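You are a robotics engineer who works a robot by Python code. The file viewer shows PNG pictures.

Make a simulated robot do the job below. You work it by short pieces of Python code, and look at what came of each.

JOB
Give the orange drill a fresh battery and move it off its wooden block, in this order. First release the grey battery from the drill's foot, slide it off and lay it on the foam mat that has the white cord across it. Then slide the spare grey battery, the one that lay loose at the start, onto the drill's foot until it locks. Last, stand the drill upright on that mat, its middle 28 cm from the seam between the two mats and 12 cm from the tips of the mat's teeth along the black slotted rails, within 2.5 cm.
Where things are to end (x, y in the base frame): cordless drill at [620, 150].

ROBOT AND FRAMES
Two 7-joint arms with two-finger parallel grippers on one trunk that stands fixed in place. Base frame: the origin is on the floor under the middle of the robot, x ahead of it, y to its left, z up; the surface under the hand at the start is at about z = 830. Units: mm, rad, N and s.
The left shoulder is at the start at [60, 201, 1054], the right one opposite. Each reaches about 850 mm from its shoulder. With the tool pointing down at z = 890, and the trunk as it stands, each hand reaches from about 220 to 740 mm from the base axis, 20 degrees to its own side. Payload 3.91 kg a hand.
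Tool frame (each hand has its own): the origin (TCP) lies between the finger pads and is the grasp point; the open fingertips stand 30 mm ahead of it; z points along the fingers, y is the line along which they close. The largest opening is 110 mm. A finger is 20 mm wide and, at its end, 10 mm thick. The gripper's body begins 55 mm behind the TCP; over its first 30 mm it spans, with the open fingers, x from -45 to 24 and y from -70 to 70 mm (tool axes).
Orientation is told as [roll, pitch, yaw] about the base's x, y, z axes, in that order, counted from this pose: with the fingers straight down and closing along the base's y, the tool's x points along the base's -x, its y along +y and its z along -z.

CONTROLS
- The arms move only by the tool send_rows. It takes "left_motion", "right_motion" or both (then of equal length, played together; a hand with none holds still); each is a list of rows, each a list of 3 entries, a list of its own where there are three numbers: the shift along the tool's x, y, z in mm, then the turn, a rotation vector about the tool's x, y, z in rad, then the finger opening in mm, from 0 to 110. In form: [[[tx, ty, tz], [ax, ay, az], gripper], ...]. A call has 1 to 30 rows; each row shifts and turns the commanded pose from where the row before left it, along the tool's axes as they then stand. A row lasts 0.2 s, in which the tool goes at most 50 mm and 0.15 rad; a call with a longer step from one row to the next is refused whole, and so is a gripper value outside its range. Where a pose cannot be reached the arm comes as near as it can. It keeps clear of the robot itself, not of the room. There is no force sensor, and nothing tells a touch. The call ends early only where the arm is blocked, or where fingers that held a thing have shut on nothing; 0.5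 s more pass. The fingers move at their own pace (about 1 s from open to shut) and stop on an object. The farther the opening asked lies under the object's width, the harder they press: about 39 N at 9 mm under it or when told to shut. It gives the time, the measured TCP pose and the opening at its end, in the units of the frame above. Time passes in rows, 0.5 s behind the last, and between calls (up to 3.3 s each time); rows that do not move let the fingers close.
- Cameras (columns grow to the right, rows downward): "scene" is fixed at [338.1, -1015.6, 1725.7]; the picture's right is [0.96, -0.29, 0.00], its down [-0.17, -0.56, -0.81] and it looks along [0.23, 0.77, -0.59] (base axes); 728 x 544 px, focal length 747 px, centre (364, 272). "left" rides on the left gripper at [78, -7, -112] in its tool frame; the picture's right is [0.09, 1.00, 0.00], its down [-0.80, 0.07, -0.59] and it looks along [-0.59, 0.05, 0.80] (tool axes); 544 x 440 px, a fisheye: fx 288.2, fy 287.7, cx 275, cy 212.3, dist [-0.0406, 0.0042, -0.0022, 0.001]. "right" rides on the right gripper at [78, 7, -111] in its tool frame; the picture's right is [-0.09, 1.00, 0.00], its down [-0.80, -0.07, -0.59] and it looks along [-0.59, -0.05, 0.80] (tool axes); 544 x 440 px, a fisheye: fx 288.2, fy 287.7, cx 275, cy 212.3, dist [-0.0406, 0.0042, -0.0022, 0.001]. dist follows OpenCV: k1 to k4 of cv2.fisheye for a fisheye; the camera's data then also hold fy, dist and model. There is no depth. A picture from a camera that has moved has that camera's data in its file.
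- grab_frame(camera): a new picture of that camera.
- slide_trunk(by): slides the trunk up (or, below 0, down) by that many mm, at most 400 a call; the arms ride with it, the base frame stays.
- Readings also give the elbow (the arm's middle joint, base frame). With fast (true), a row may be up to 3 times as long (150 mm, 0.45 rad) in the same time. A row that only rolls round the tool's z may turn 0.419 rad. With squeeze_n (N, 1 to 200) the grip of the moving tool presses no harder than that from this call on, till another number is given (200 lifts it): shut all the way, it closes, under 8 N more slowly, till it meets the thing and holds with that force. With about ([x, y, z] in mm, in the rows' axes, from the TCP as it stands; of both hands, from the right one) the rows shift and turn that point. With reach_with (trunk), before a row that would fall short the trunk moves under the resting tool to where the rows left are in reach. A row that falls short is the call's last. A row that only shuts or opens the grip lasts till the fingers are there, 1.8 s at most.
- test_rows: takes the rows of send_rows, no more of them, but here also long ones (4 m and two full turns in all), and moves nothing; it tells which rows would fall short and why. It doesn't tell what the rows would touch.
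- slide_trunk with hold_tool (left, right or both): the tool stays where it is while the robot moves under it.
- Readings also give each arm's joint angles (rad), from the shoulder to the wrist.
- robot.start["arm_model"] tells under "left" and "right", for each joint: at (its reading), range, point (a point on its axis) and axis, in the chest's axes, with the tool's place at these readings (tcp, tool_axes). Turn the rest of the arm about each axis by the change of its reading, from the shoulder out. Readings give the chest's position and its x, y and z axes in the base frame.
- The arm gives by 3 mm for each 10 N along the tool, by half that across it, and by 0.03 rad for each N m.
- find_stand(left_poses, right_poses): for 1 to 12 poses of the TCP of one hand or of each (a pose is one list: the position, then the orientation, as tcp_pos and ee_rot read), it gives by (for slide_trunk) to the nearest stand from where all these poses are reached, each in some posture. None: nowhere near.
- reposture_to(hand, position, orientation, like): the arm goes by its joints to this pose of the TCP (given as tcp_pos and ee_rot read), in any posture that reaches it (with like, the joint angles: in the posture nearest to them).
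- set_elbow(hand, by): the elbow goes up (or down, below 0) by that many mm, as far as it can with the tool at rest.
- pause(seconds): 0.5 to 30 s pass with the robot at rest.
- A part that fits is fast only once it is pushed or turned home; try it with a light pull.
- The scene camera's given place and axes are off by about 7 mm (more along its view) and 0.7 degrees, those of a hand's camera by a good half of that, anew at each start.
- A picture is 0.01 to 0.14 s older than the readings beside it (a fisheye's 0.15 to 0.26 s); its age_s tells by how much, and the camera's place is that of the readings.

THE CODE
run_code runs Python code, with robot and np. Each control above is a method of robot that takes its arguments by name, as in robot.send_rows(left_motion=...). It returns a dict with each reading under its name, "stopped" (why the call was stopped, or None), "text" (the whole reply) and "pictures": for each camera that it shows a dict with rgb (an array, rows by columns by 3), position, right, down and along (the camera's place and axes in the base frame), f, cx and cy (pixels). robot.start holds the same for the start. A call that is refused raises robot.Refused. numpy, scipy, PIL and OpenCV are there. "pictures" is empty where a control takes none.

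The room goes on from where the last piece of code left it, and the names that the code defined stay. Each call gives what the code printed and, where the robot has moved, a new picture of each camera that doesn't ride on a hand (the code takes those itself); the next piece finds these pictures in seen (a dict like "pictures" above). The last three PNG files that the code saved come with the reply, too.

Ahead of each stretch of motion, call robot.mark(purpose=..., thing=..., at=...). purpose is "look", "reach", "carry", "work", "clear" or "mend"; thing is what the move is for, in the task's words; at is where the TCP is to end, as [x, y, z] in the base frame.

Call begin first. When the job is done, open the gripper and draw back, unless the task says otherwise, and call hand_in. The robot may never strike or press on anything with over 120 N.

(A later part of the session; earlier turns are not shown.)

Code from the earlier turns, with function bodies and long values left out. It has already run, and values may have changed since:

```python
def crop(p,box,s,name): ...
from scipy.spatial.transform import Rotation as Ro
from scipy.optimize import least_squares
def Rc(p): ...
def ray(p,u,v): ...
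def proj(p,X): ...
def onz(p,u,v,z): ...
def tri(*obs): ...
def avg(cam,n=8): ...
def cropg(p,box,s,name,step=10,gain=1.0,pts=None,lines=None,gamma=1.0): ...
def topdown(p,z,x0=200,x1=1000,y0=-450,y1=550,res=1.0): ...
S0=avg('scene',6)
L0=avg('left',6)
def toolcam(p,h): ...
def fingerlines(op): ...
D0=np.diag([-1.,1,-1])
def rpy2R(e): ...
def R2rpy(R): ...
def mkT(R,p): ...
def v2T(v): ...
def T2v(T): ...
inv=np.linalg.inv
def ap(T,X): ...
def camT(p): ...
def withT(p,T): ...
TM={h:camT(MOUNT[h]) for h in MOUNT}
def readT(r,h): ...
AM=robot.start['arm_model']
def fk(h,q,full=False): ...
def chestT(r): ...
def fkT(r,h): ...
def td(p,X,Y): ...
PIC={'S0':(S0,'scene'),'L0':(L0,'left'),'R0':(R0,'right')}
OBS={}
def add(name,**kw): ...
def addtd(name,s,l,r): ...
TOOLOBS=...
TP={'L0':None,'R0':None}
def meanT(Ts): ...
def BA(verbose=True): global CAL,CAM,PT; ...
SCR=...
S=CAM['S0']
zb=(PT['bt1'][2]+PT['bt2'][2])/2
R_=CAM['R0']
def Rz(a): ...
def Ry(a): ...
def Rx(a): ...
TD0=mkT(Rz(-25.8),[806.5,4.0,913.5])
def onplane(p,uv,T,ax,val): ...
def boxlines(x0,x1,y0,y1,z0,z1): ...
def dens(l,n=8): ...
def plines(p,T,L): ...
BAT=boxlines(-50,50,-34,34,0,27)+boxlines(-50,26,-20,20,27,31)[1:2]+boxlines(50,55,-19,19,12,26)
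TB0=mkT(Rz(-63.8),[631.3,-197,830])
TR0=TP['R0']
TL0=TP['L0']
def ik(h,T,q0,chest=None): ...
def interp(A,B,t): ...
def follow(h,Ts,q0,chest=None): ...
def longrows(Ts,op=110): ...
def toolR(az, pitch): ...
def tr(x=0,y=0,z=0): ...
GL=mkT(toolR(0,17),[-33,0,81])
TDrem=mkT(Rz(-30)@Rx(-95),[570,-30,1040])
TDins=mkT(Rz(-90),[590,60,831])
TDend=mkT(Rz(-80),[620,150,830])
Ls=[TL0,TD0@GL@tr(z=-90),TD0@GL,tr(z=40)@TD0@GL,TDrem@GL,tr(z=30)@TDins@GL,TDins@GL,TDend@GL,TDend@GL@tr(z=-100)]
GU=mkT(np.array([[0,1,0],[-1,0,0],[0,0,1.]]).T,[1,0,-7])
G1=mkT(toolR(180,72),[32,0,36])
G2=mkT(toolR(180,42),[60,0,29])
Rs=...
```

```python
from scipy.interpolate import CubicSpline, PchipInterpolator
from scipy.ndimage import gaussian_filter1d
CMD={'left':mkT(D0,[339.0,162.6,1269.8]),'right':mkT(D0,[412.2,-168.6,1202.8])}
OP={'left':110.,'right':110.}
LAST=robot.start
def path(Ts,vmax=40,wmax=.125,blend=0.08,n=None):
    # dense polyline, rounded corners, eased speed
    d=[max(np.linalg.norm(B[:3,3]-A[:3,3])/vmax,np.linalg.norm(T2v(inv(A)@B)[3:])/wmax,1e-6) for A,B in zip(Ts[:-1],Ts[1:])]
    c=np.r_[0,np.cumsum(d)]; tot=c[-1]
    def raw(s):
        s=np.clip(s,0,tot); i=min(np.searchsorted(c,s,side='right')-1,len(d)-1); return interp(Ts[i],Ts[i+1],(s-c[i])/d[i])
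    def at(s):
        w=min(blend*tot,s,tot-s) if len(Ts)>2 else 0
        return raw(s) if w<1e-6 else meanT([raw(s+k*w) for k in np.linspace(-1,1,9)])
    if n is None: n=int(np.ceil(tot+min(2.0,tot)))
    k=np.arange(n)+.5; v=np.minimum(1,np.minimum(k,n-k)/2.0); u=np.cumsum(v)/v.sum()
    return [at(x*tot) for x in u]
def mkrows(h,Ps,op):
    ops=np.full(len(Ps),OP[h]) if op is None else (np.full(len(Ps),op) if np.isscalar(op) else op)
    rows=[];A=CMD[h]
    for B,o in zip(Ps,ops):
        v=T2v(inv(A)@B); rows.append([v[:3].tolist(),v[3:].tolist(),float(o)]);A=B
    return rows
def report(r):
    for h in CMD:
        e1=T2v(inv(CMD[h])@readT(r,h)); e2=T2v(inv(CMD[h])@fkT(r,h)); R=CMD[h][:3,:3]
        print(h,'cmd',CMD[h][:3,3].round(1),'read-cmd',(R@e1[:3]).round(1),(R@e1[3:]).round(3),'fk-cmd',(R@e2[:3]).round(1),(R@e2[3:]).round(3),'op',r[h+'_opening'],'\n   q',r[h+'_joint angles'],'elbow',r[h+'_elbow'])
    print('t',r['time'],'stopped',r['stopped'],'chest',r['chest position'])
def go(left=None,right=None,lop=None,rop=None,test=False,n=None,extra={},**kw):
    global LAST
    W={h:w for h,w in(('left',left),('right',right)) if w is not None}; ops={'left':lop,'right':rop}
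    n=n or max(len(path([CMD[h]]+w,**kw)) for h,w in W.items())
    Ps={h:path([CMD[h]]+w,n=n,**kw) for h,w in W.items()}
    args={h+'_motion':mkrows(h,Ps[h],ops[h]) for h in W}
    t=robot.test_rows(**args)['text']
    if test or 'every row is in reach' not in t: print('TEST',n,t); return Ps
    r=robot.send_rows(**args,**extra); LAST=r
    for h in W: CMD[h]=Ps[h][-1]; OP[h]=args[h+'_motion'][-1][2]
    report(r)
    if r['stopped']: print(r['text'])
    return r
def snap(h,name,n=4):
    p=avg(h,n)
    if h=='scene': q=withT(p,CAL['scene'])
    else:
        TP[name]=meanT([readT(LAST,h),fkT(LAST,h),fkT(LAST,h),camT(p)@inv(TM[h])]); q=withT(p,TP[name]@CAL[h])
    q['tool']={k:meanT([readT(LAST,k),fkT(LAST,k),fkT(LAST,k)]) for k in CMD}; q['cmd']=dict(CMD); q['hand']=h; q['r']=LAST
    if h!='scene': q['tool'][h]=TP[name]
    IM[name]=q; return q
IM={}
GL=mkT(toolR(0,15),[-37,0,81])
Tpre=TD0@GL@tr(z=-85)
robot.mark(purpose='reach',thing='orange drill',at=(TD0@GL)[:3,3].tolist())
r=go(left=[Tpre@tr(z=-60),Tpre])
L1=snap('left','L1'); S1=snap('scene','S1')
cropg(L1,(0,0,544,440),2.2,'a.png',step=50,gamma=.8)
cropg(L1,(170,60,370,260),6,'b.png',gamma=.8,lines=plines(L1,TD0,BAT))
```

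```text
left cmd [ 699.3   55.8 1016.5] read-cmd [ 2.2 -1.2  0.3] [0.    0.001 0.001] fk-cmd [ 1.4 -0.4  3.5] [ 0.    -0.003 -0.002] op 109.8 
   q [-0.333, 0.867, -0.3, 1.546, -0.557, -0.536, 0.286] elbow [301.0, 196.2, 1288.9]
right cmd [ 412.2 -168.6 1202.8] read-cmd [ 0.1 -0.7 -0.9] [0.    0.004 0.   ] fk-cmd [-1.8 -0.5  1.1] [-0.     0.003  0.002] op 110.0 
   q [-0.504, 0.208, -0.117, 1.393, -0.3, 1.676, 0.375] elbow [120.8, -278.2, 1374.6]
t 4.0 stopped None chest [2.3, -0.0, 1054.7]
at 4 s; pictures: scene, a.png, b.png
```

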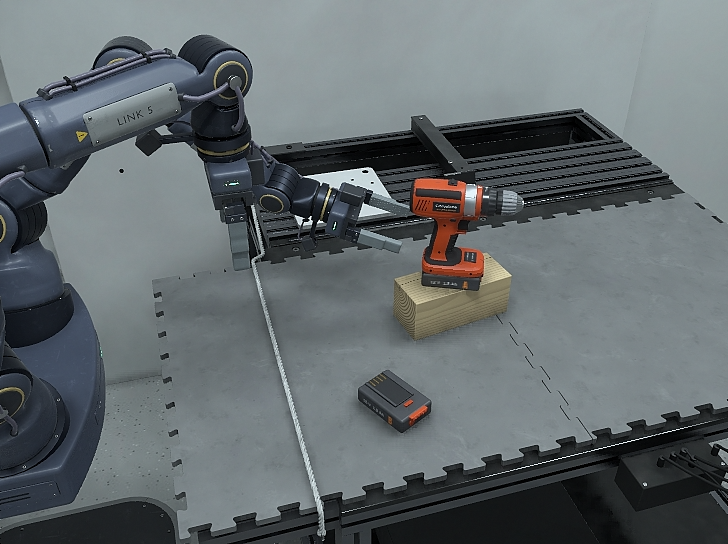

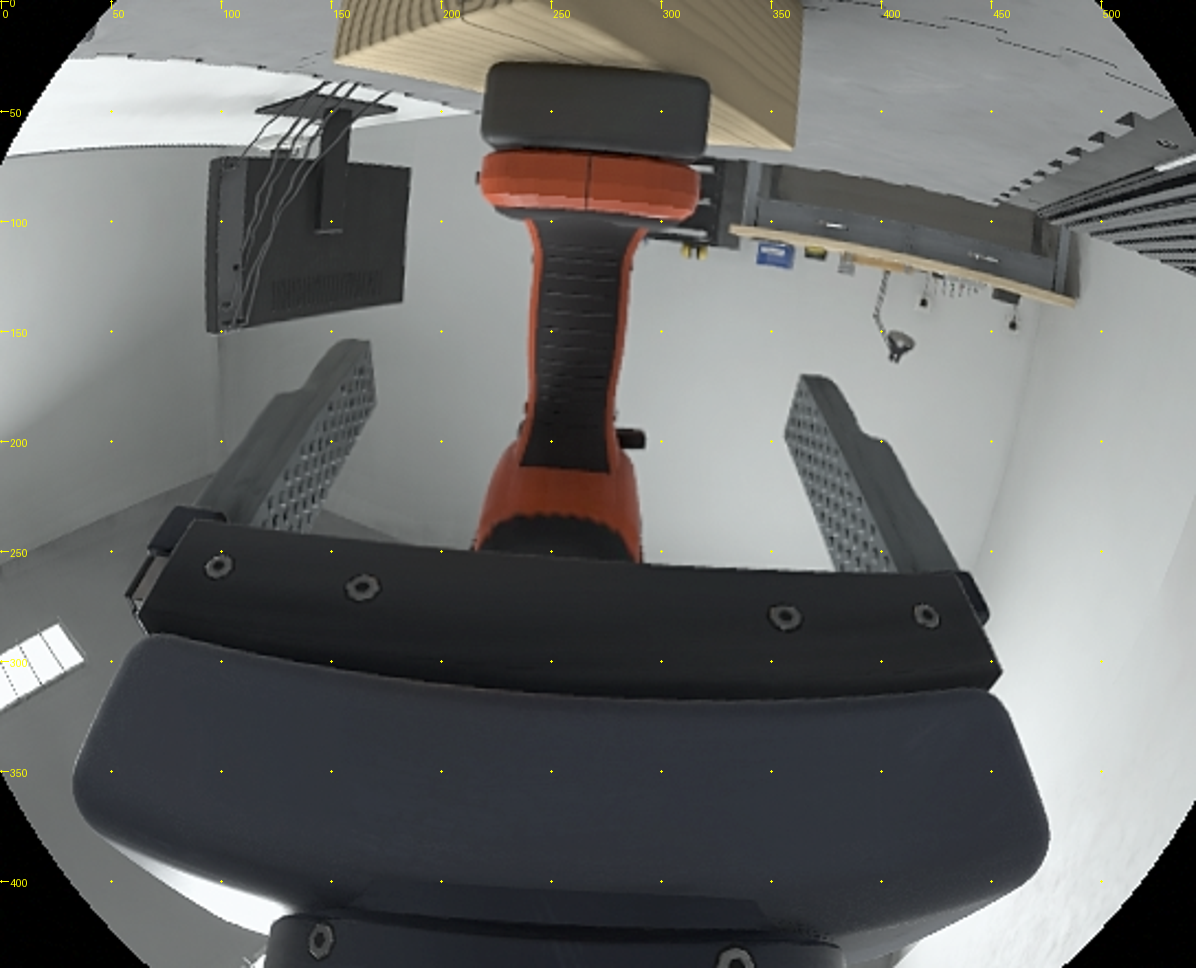

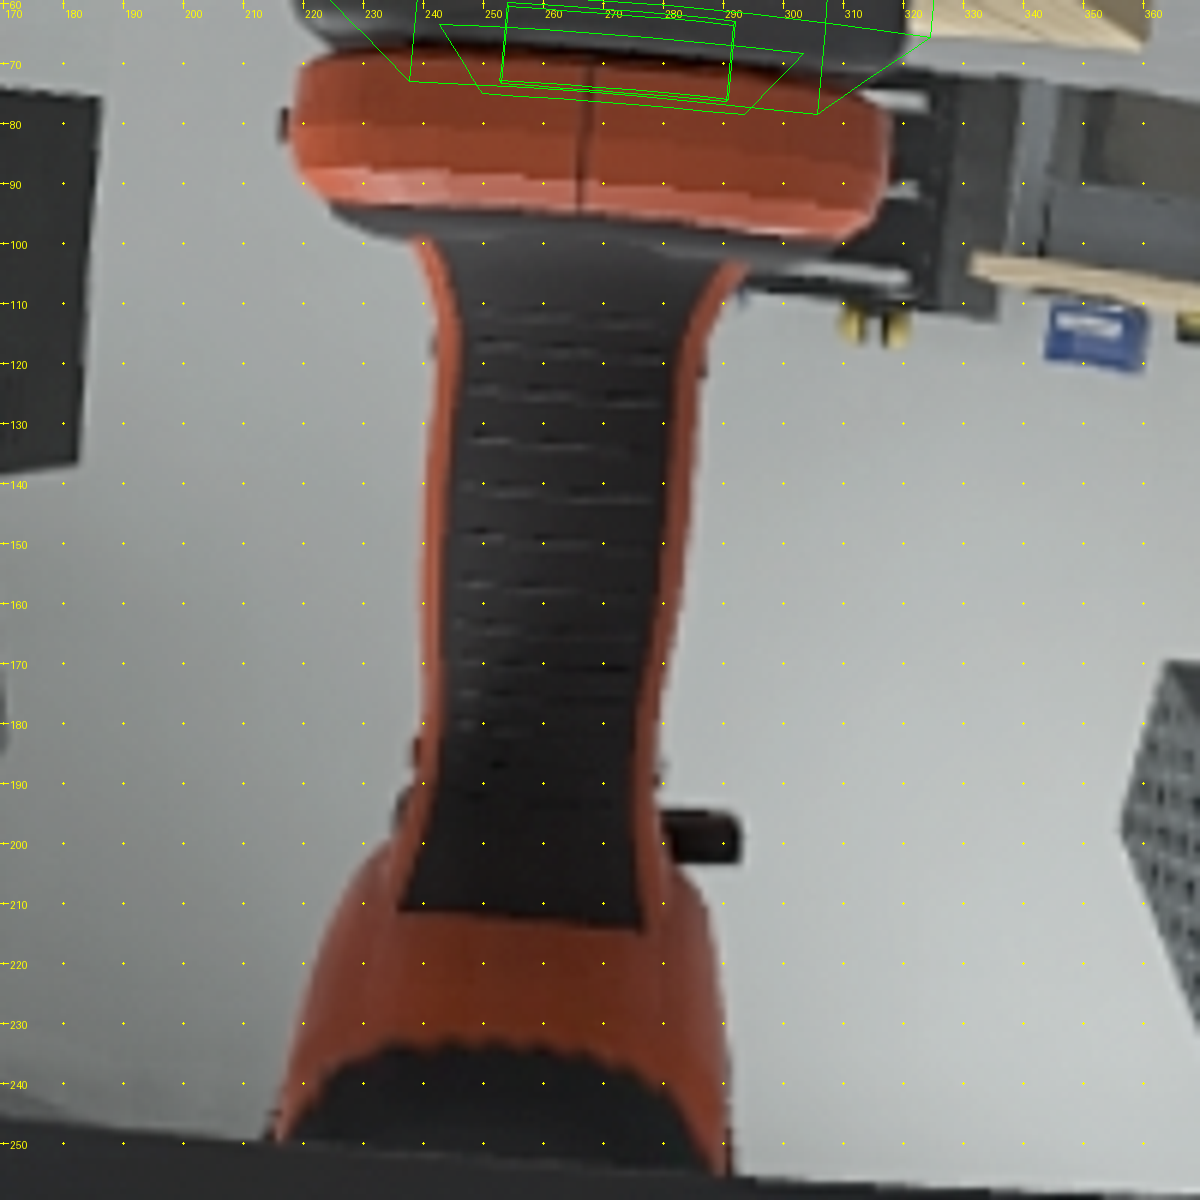

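```python
p=robot.grab_frame(camera='left')['pictures']['left']
Tc=camT(p)@inv(TM['left']); print(Tc[:3,3],T2v(inv(CMD['left'])@Tc))
TP['L1']=meanT([readT(LAST,'left'),Tc,CMD['left']])
PIC['L1']=(L1,'left')
add('bt3',S0=(511,275),L1=(151.7,28.2)); add('bt4',S0=(486.5,252),L1=(360.7,67.5))
add('fs1',S0=(430.3,270),L1=(216.8,80.3)); add('hs1',S0=(438.7,251.8),L1=(242,116.5)); add('hs2',S0=(444,225),L1=(239,184.7))
TOOLOBS['left']=[((10,-55,30),(167.6,154.3)),((-10,-55,30),(170.7,184)),((-10,55,30),(356,198)),((10,55,30),(363.7,169.5))]
s=BA(False)
S=CAM['S0'];L1=withT(L1,camT(CAM['L1']))
for n in ['bt1','bt2','bt3','bt4','latch']: print(n,PT[n])
for n in ['fs1','hs1','hs2']: print(n,ap(inv(TD0),PT[n]))
for n,uv,x in [('seam top',(266.2,94),-55),('seam bot',(268,70.5),-55),('foot l',(218,80),-37),('foot r',(318,86),-37),('h l',(239.7,150),-20),('h r',(284,152),-20),('batt l',(218.5,50),-47),('batt r',(322,55),-47),('batt bot',(272,29),-49),('batt top',(268,64.5),-49),('head l',(215.5,248),-65),('head r',(291.3,252),-65),('head cap bot',(254,233.5),-77)]:
    print(n,onplane(L1,uv,TD0,0,x))
cropg(L1,(200,10,340,115),9,'a.png',gamma=.6,lines=plines(L1,TD0,BAT[:6]))
cropg(S1,(280,170,430,270),8,'b.png',gamma=.7)
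```

```text
[ 701.538   56.768 1018.202] [-2.068  1.825  1.142 -0.001  0.001 -0.   ]
cost 3867.34731522363 n 96
[[-21.845  25.618 147.569   0.036  -0.034   0.028]
 [  1.785  -2.018   6.633  -0.007   0.032  -0.011]
 [ -4.442   6.507   7.078   0.031   0.004   0.003]] [     864.986       13.059      -52.248       28.594       52.107
       24.    -1984488.364   -27715.493] [[ 9.429 -4.174  1.739  0.018  0.046  0.03 ]
 [10.004  7.093  3.046 -0.019  0.024 -0.002]
 [-7.095  5.178 18.043 -0.037 -0.059 -0.041]]
bt1 [651.381 -39.567 935.277]
bt2 [640.311  35.924 936.84 ]
bt3 [777.581 -71.836 933.849]
bt4 [816.092  73.5   938.186]
latch [ 583.465 -197.561  894.269]
fs1 [-105.61   -19.561   51.183]
hs1 [-96.597  -8.035  66.037]
hs2 [-88.036  -5.549 100.269]
seam top [-55.      3.567  56.994]
seam bot [-55.      2.683  43.422]
foot l [-37.    -25.764  51.545]
foot r [-37.     35.853  47.213]
h l [-20.     -7.344  99.075]
h r [-20.     23.665  97.042]
batt l [-47.    -26.767  33.358]
batt r [-47.     32.935  27.87 ]
batt bot [-49.      1.677  17.319]
batt top [-49.      2.52   39.469]
head l [-65.    -16.66  151.581]
head r [-65.     31.291 150.184]
head cap bot [-77.      5.268 132.009]
at 4 s; pictures: a.png, b.png
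```

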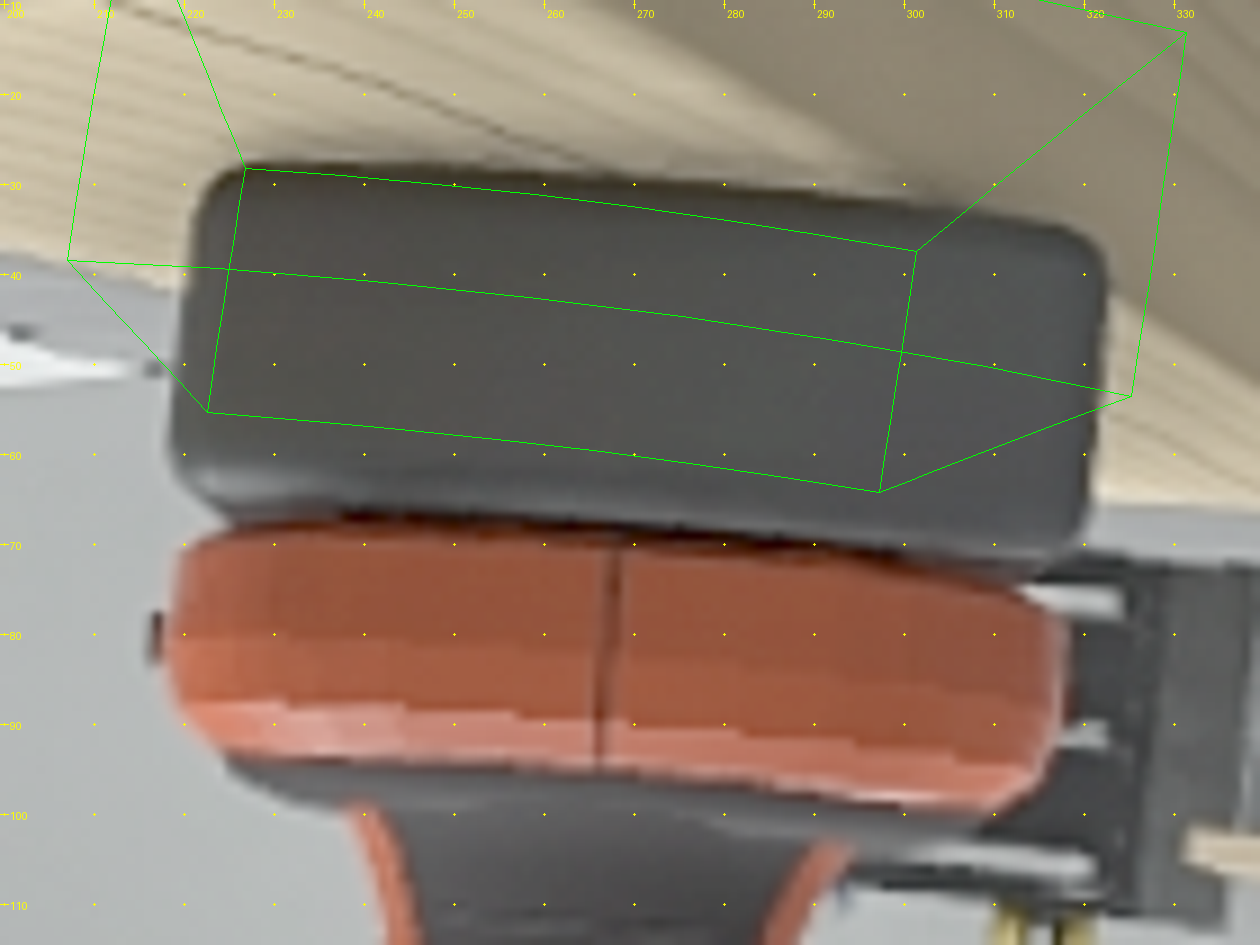

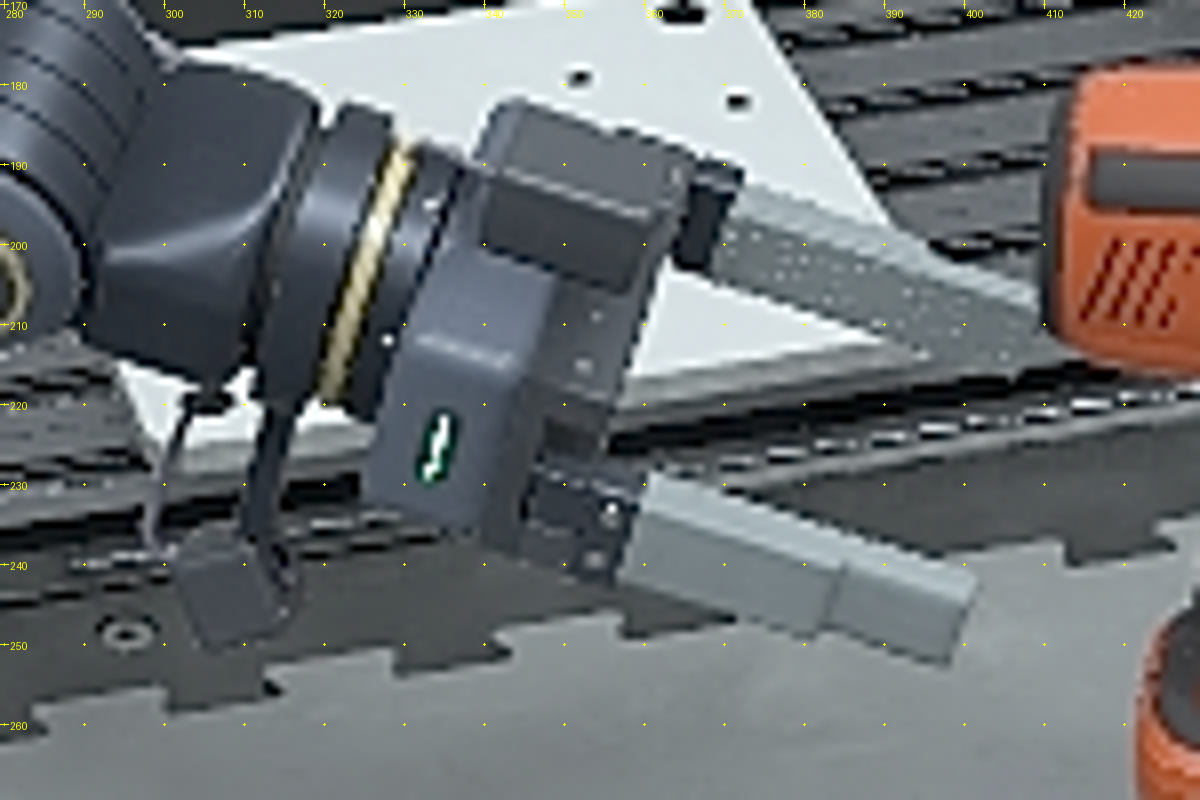

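```python
del OBS['bt3']; add('bt1',L1=(151.7,28.2))
XOBS=[('S0','L1',(-10,-55,30),(401.5,241.5)),('S0','L1',(10,-65,30),(398,252.7)),('S0','R0',(10,-65,30),(234,270)),('S0','R0',(-10,-65,30),(249.3,268.3))]
def BA(verbose=True):
    global CAL,PT,CAM,ZM,TPF
    names=[n for n in OBS if len(OBS[n])>1]; hp=[k for k in PIC if PIC[k][1]!='scene']
    X0=[tri(*[(PIC[k][0],*uv) for k,uv in OBS[n]])[0] for n in names]
    x0=np.r_[np.zeros(18),830,[23,-62,25,45],np.zeros(6*len(hp)),np.ravel(X0)]
    def unpack(x):
        cal={'scene':camT(S0)@v2T(x[:6]),'left':TM['left']@v2T(x[6:12]),'right':TM['right']@v2T(x[12:18])}
        cams={};tp={}
        for k,(p,h) in PIC.items():
            if h=='scene': cams[k]=withT(p,cal[h])
            else:
                i=hp.index(k); tp[k]=TP[k]@v2T(x[23+6*i:29+6*i]); cams[k]=withT(p,tp[k]@cal[h])
        return cal,cams,x[23+6*len(hp):].reshape(-1,3),tp
    def res(x,rep=False):
        cal,cams,X,tp=unpack(x); r=[x[:6]/[7,7,10,.012,.012,.012],x[6:12]/[4,4,5,.008,.008,.008],x[12:18]/[4,4,5,.008,.008,.008],[(x[18]-830)/3,(x[19]-23)/1.5]]
        for i in range(len(hp)): r.append(x[23+6*i:29+6*i]/[.8,.8,.8,.002,.002,.002])
        for n,Xi in zip(names,X):
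            for k,uv in OBS[n]:
                e=proj(cams[k],Xi)[0]-uv; r.append(e/.5)
                if rep and np.abs(e).max()>.9: print(n,k,e)
            if n.startswith('m_'): r.append([(Xi[2]-x[18])/.3])
            if n=='m_c': r.append([(Xi[1]-270)/4])
        for k,t,Xt,uv in XOBS:
            e=proj(cams[k],ap(tp[t],Xt))[0]-uv; r.append(e/.8)
            if rep: print('x',k,t,e)
        for h in TOOLOBS:
            q=withT(L0,cal[h])
            for Xt,uv in TOOLOBS[h]:
                e=proj(q,Xt)[0]-uv; r.append(e/.8)
                if rep and np.abs(e).max()>.9: print(h,e)
            xs,zs,a,b=x[19:23]
            for Xt,uv in zip([(xs,-b,zs),(xs,-a,zs),(xs,a,zs),(xs,b,zs)],SCR[h]):
                e=proj(q,Xt)[0]-(np.array(uv)/2-.25); r.append(e/.7)
                if rep and np.abs(e).max()>.9: print(h,'scr',e)
        return np.concatenate(r)
    s=least_squares(res,x0,x_scale='jac'); res(s.x,verbose)
    CAL,CAM,X,TPF=unpack(s.x); PT=dict(zip(names,X)); ZM=s.x[18]
    print('cost',s.cost,'n',len(s.fun)-len(x0)); print(s.x[:18].reshape(3,6),s.x[18:23],s.x[23:23+6*len(hp)].reshape(-1,6))
    return s
s=BA()
S=CAM['S0'];L1=withT(L1,camT(CAM['L1']));S1=withT(S1,CAL['scene'])
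for n in ['bt1','bt2','bt4','latch']: print(n,PT[n])
for n in ['fs1','hs1','hs2']: print(n,ap(inv(TD0),PT[n]))
for n,uv,x in [('seam top',(266.2,94),-55),('seam bot',(268,70.5),-55),('foot l',(218,80),-37),('foot r',(318,86),-37),('h l',(239.7,150),-20),('h r',(284,152),-20),('batt l',(219,47),-47),('batt r',(321.5,53),-47),('batt bot',(272,29.3),-49),('batt top',(268,67.5),-49),('head l',(215.5,248),-65),('head r',(291.3,252),-65),('head cap bot',(254,233.5),-77)]:
    print(n,onplane(L1,uv,TD0,0,x))
for n,uv,y in [('box front top',(362.5,196.5),-19),('box rear top',(340.5,190),-19),('cam low',(306.5,251),-17),('cam front',(316,248),-17),('cam rear',(301,239.5),-17)]:
    print(n,onplane(S,uv,TPF['L1'],1,y))
cropg(L1,(200,10,340,115),9,'a.png',gamma=.6,lines=plines(L1,TD0,BAT[:6]))
```

```text
x S0 L1 [-0.124 -0.311]
x S0 L1 [-0.707  0.866]
x S0 R0 [-0.339  0.382]
x S0 R0 [ 0.249 -0.497]
right [-0.519  0.952]
cost 24.361934550545893 n 107
[[ 3.566  4.924 10.966  0.01  -0.004 -0.004]
 [ 5.527 -0.738  2.304  0.     0.002 -0.004]
 [-3.631  3.128  3.279 -0.007 -0.008  0.004]] [829.382  23.003 -62.456  25.028  45.632] [[-0.472  0.064 -0.368  0.    -0.    -0.001]
 [ 0.056  0.036  0.065  0.001 -0.    -0.   ]
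 [ 0.24  -0.433 -0.254  0.     0.001 -0.   ]]
bt1 [720.319 -52.216 914.228]
bt2 [706.21   30.138 913.988]
bt4 [903.522  61.368 914.248]
latch [ 647.421 -223.518  861.15 ]
fs1 [-35.239 -39.685  40.222]
hs1 [-23.616 -20.252  66.936]
hs2 [-17.809 -19.608 122.965]
seam top [-55.     -3.23   49.346]
seam bot [-55.     -3.493  33.356]
foot l [-37.    -38.542  40.07 ]
foot r [-37.     32.622  38.656]
h l [-20.    -20.546  93.756]
h r [-20.     14.27   92.636]
batt l [-47.    -38.301  16.78 ]
batt r [-47.     31.227  15.226]
batt bot [-49.     -3.654   2.194]
batt top [-49.     -3.751  30.482]
head l [-65.    -30.776 157.196]
head r [-65.     23.462 155.867]
head cap bot [-77.     -3.711 137.498]
box front top [-48.912 -19.    -56.078]
box rear top [-47.849 -19.    -95.175]
cam low [  98.59   -17.    -123.996]
cam front [  85.655  -17.    -108.807]
cam rear [  77.756  -17.    -139.016]
at 4 s; pictures: a.png
```

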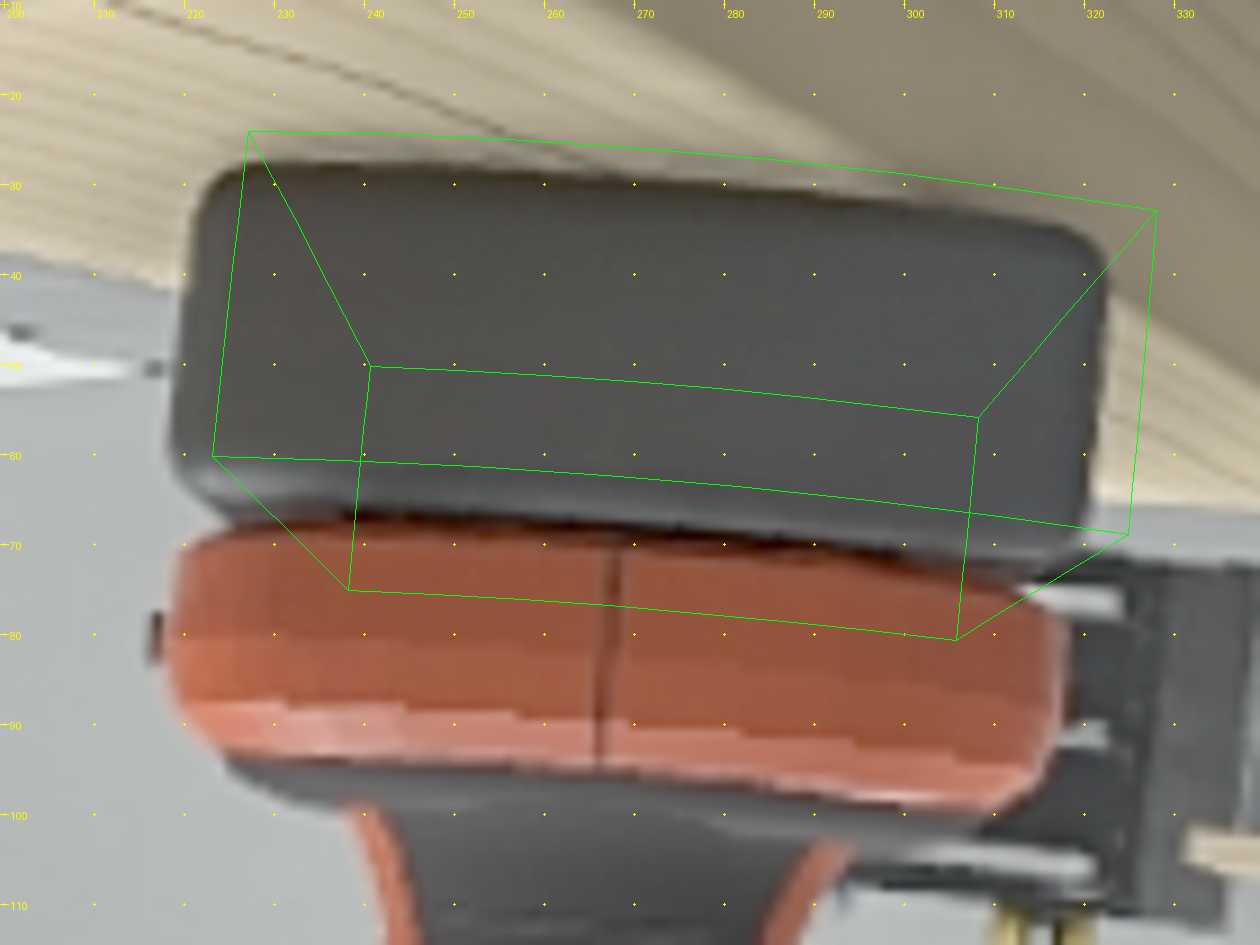

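```python
a=onz(S,422.5,285.2,914.5);b=onz(S,477,290.3,914.5);print(a,b,np.degrees(np.arctan2(*(b-a)[1::-1])))
a=onz(S,430.3,270,953);b=onz(S,470.3,273.5,953);print(a,b,np.degrees(np.arctan2(*(b-a)[1::-1])))
TD1=TD0@mkT(Rz(.3),[0.6,-3.1,1.0])
for n,uv,y in [('chuck tip',(523.5,202.5),0),('head rear',(410.0,197),0),('head rear low',(410.3,208),-10),('trigger back',(458,224),-8),('guard root',(450,234),-15),('handle back low',(428.5,245),0),('handle back up',(434,222),0),('handle front low',(453.5,246),0),('handle front up',(457.5,234),0),
  ('foot front',(483.5,260),0),('foot rear',(422,256),0),('batt rear',(421.2,280),-33),('batt front',(479,285),-33),('batt top',(450,275.5),-35),('batt bot',(450,287.8),-34),('btn',(482.5,275),-19),('btn',(480.5,281),-19)]:
    print(n,onplane(S,uv,TD1,1,y))
print(T2v(inv(CMD['left'])@TPF['L1']),TPF['L1'][:3,3]-CMD['left'][:3,3],TPF['L0'][:3,3])
```

```text
[749.072  -5.037 914.5  ] [837.023 -46.742 914.5  ] -25.36970370504197
[758.157 -14.982 953.   ] [821.591 -44.611 953.   ] -25.036585995636784
chuck tip [110.1     0.    168.988]
head rear [-80.272   0.    162.169]
head rear low [-78.09  -10.    146.445]
trigger back [  4.956  -8.    121.263]
guard root [ -7.145 -15.    104.079]
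handle back low [-43.805   0.     67.674]
handle back up [-36.699   0.    116.315]
handle front low [ 0.318  0.    70.197]
handle front up [ 5.49   0.    95.878]
foot front [55.148  0.    46.15 ]
foot rear [-54.253   0.     42.876]
batt rear [-51.171 -33.     13.602]
batt front [ 51.169 -33.     14.553]
batt top [ -0.899 -35.     30.701]
batt bot [  0.887 -34.      3.148]
btn [ 55.74  -19.     26.888]
btn [ 53.439 -19.     13.445]
[-0.767  0.127  0.921 -0.     0.001 -0.   ] [ 1.035 -0.359  0.502] [ 339.69   162.731 1270.307]
at 4 s; pictures: none, as the robot has not moved
```

```python
CMD['left']=tr(.9,-.2,.5)@CMD['left']
def snap(h,name,n=4):
    p=avg(h,n); tool={k:readT(LAST,k) for k in CMD}
    if h=='scene': q=withT(p,CAL['scene'])
    else:
        TP[name]=tool[h]=meanT([readT(LAST,h),camT(p)@inv(TM[h])]); q=withT(p,TP[name]@CAL[h])
    q['tool']=tool; q['cmd']=dict(CMD); q['hand']=h; q['r']=LAST
    IM[name]=q; return q
def intool(p): return withT(p,CAL[p['hand']])
def grip(h,op,**kw):
    global LAST
    r=robot.send_rows(**{h+'_motion':[[[0,0,0],[0,0,0],op]]},**kw); OP[h]=op; LAST=r; report(r); return r
GL=mkT(toolR(0,14),[-39.5,0,82])
robot.mark(purpose='reach',thing='orange drill',at=(TD1@GL)[:3,3].tolist())
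r=go(left=[TD1@GL],lop=np.linspace(95,52,6),n=6)
L2=snap('left','L2'); S2=snap('scene','S2')
cropg(L2,(0,0,544,440),2.2,'a.png',step=50,gamma=.8)
cropg(S2,(350,165,530,305),6,'b.png',gamma=.7)
```

```text
left cmd [770.   18.  996.5] read-cmd [ 0.8 -0.2 -1.3] [ 0.002 -0.002 -0.   ] fk-cmd [-0.1  0.9  0.3] [ 0.002 -0.001 -0.002] op 52.2 
   q [-0.293, 1.091, -0.239, 1.192, -0.581, -0.417, 0.34] elbow [347.7, 172.6, 1232.3]
right cmd [ 412.2 -168.6 1202.8] read-cmd [ 1.  -1.9  1. ] [0.    0.004 0.   ] fk-cmd [-1.6 -0.6  1. ] [ 0.     0.003 -0.   ] op 110.0 
   q [-0.504, 0.208, -0.117, 1.393, -0.3, 1.676, 0.377] elbow [120.8, -278.2, 1374.6]
t 5.7 stopped None chest [2.5, -0.1, 1054.7]
at 6 s; pictures: scene, a.png, b.png
```

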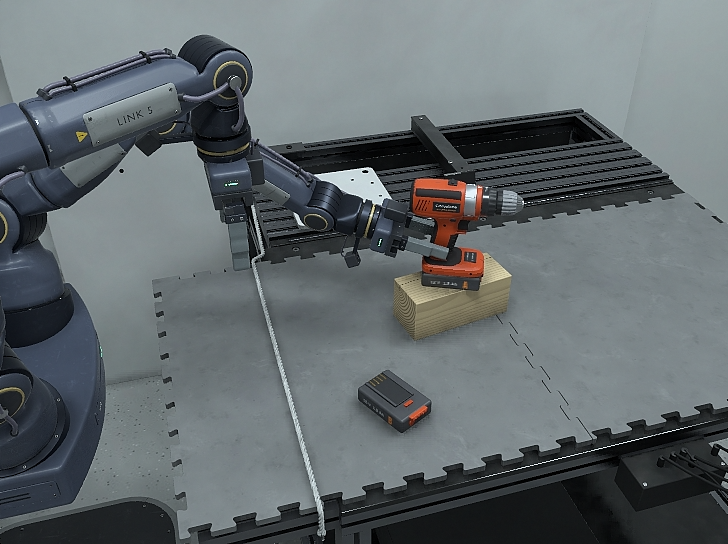

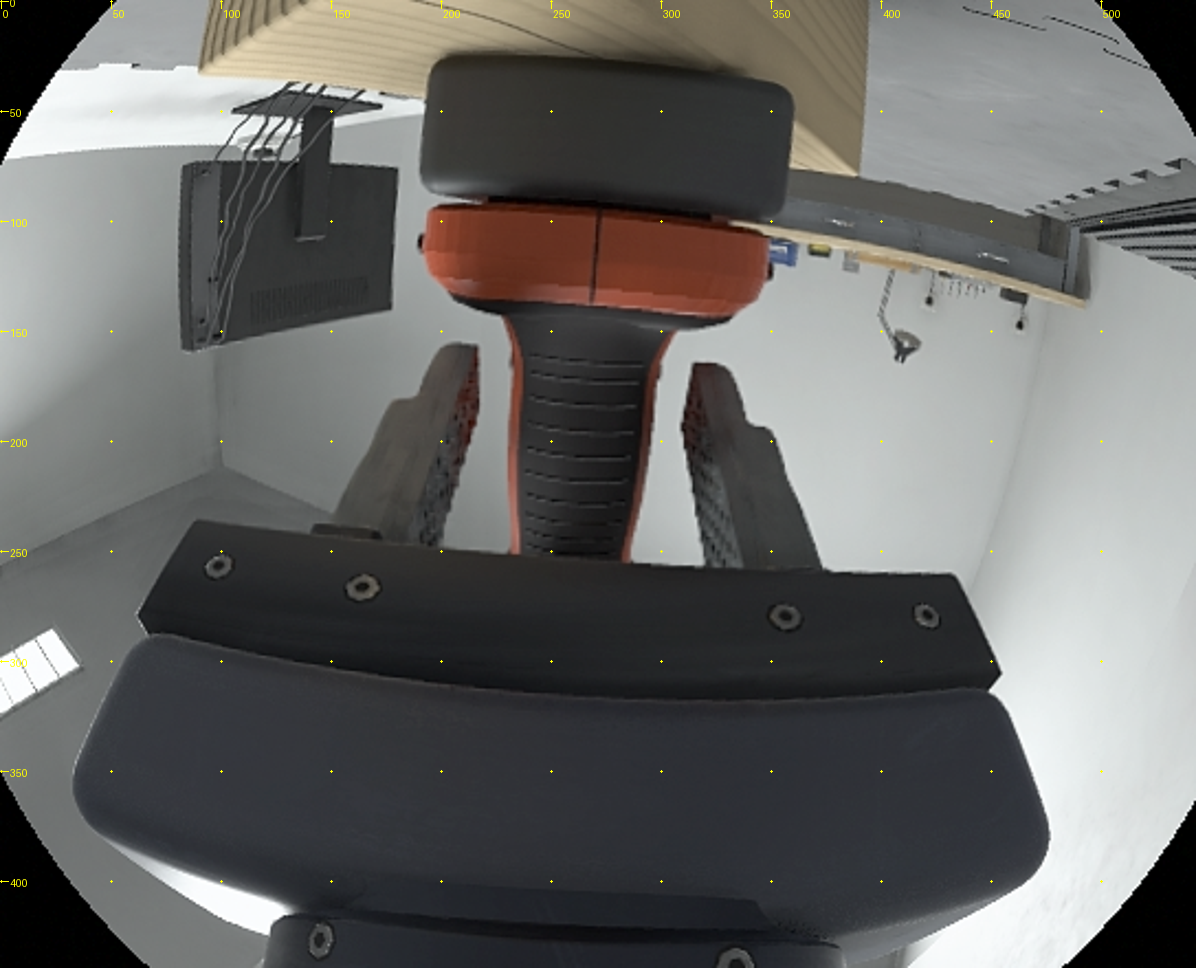

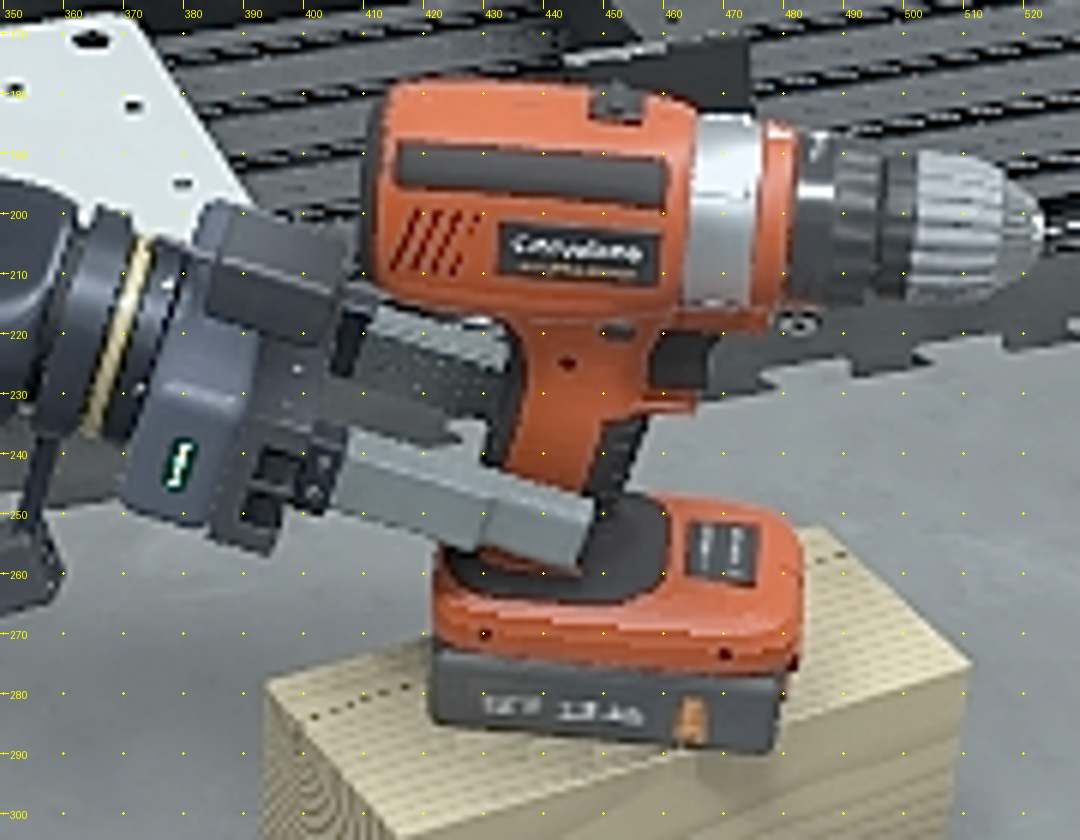

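```python
GL=mkT(toolR(0,14),[-37.5,0,84])
r=go(left=[TD1@GL],lop=[40],n=1)
r=grip('left',0)
L3=snap('left','L3'); S3=snap('scene','S3')
cropg(L2,(180,10,370,170),6.5,'a.png',gamma=.55)
cropg(L3,(180,10,370,260),5,'b.png',gamma=.55)
cropg(S3,(350,165,530,305),6,'c.png',gamma=.7)
```

```text
left cmd [771.8  17.1 998.5] read-cmd [ 1.  -0.1  0.4] [ 0.003  0.    -0.002] fk-cmd [0.1 0.4 1.6] [ 0.002 -0.002 -0.001] op 40.0 
   q [-0.293, 1.091, -0.234, 1.18, -0.588, -0.405, 0.346] elbow [347.7, 172.6, 1232.3]
right cmd [ 412.2 -168.6 1202.8] read-cmd [ 1.1 -1.8  1. ] [0.    0.004 0.   ] fk-cmd [-1.6 -0.6  1. ] [ 0.     0.003 -0.   ] op 110.0 
   q [-0.504, 0.208, -0.117, 1.393, -0.3, 1.676, 0.377] elbow [120.8, -278.2, 1374.6]
t 6.4 stopped None chest [2.5, -0.1, 1054.7]
left cmd [771.8  17.1 998.5] read-cmd [1.  0.1 0.4] [ 0.003  0.    -0.002] fk-cmd [-0.2  0.2 -0.1] [ 0.003  0.002 -0.001] op 35.7 
   q [-0.293, 1.093, -0.234, 1.18, -0.588, -0.403, 0.346] elbow [347.7, 172.6, 1232.3]
right cmd [ 412.2 -168.6 1202.8] read-cmd [ 1.  -1.8  1. ] [0.    0.004 0.   ] fk-cmd [-1.7 -0.5  1. ] [ 0.     0.003 -0.   ] op 110.0 
   q [-0.504, 0.208, -0.117, 1.393, -0.3, 1.676, 0.377] elbow [120.8, -278.2, 1374.6]
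t 7.0 stopped None chest [2.4, -0.0, 1054.7]
at 7 s; pictures: scene, a.png, b.png, c.png
```

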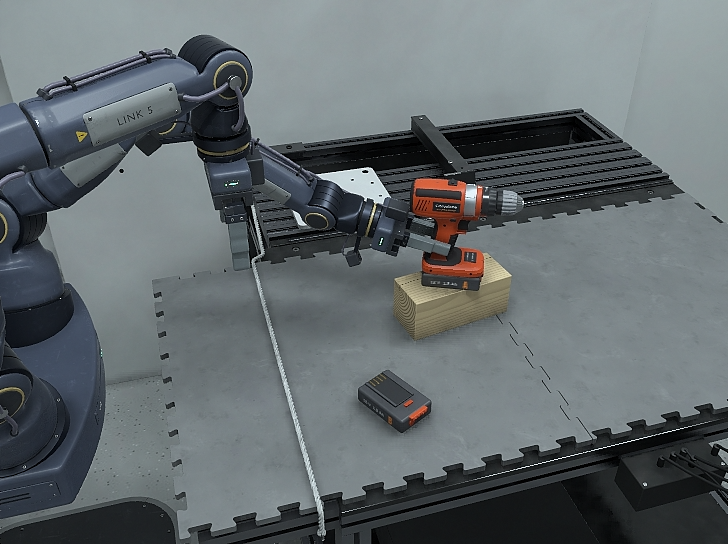

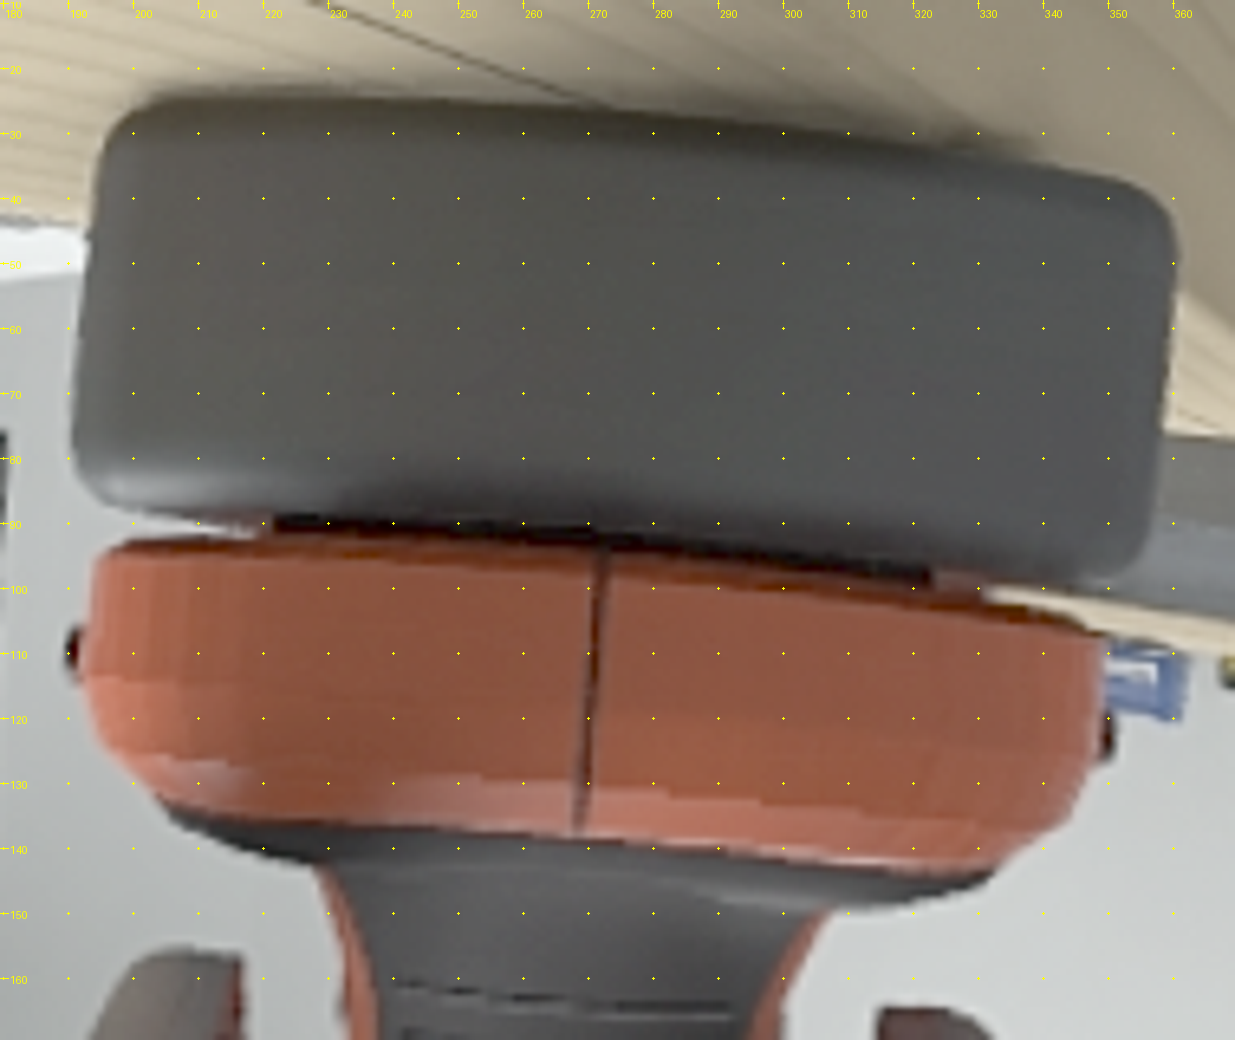

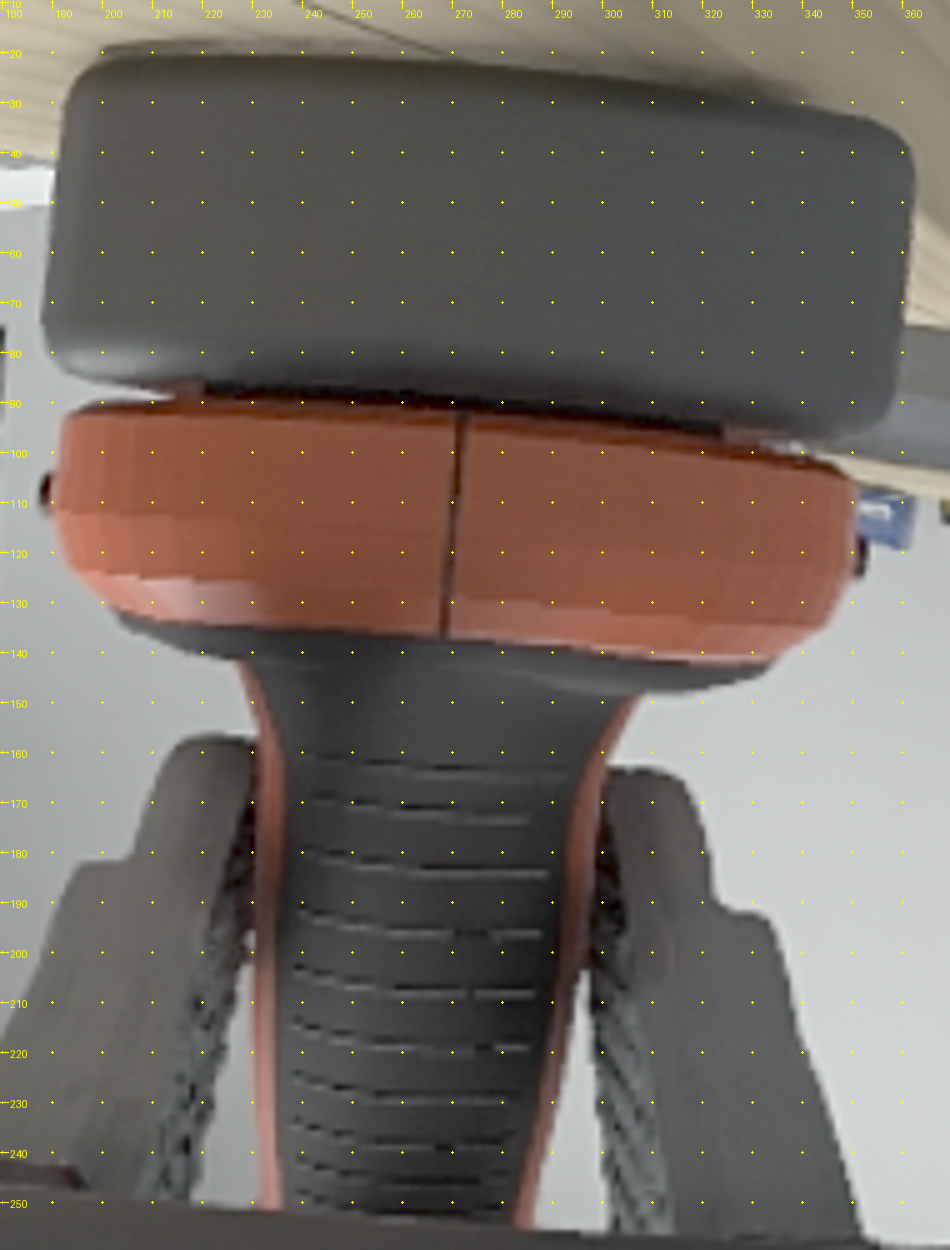

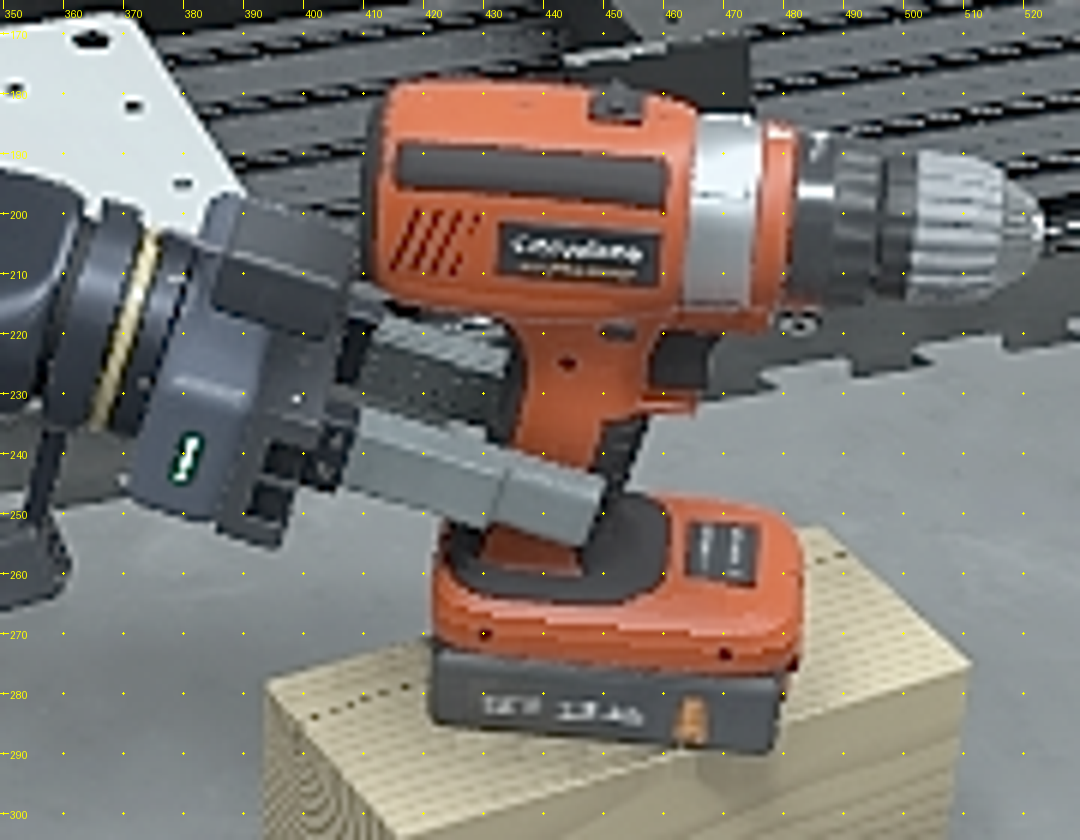

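```python
TDrem=mkT(Rz(-55)@Rx(-100),[590,-20,1020])
robot.mark(purpose='carry',thing='orange drill',at=(TDrem@GL)[:3,3].tolist())
r=go(left=[tr(-6,3,30)@TD1@GL],n=4)
L4=snap('left','L4'); S4=snap('scene','S4')
cropg(L4,(180,10,370,260),5,'b.png',gamma=.55)
cropg(S4,(350,150,530,305),6,'c.png',gamma=.7)
```

```text
left cmd [ 765.8   20.1 1028.5] read-cmd [-0.4  0.8  0.9] [ 0.     0.003 -0.003] fk-cmd [-0.7  0.5  1.1] [ 0.002  0.003 -0.002] op 35.5 
   q [-0.298, 1.012, -0.208, 1.22, -0.625, -0.358, 0.363] elbow [334.6, 183.2, 1251.1]
right cmd [ 412.2 -168.6 1202.8] read-cmd [ 1.3 -1.9  1. ] [0.    0.004 0.   ] fk-cmd [-1.1 -1.   0.6] [0.001 0.001 0.001] op 110.0 
   q [-0.506, 0.206, -0.117, 1.393, -0.3, 1.676, 0.377] elbow [120.8, -278.2, 1374.6]
t 8.3 stopped None chest [3.3, -0.8, 1053.7]
at 8 s; pictures: scene, b.png, c.png
```

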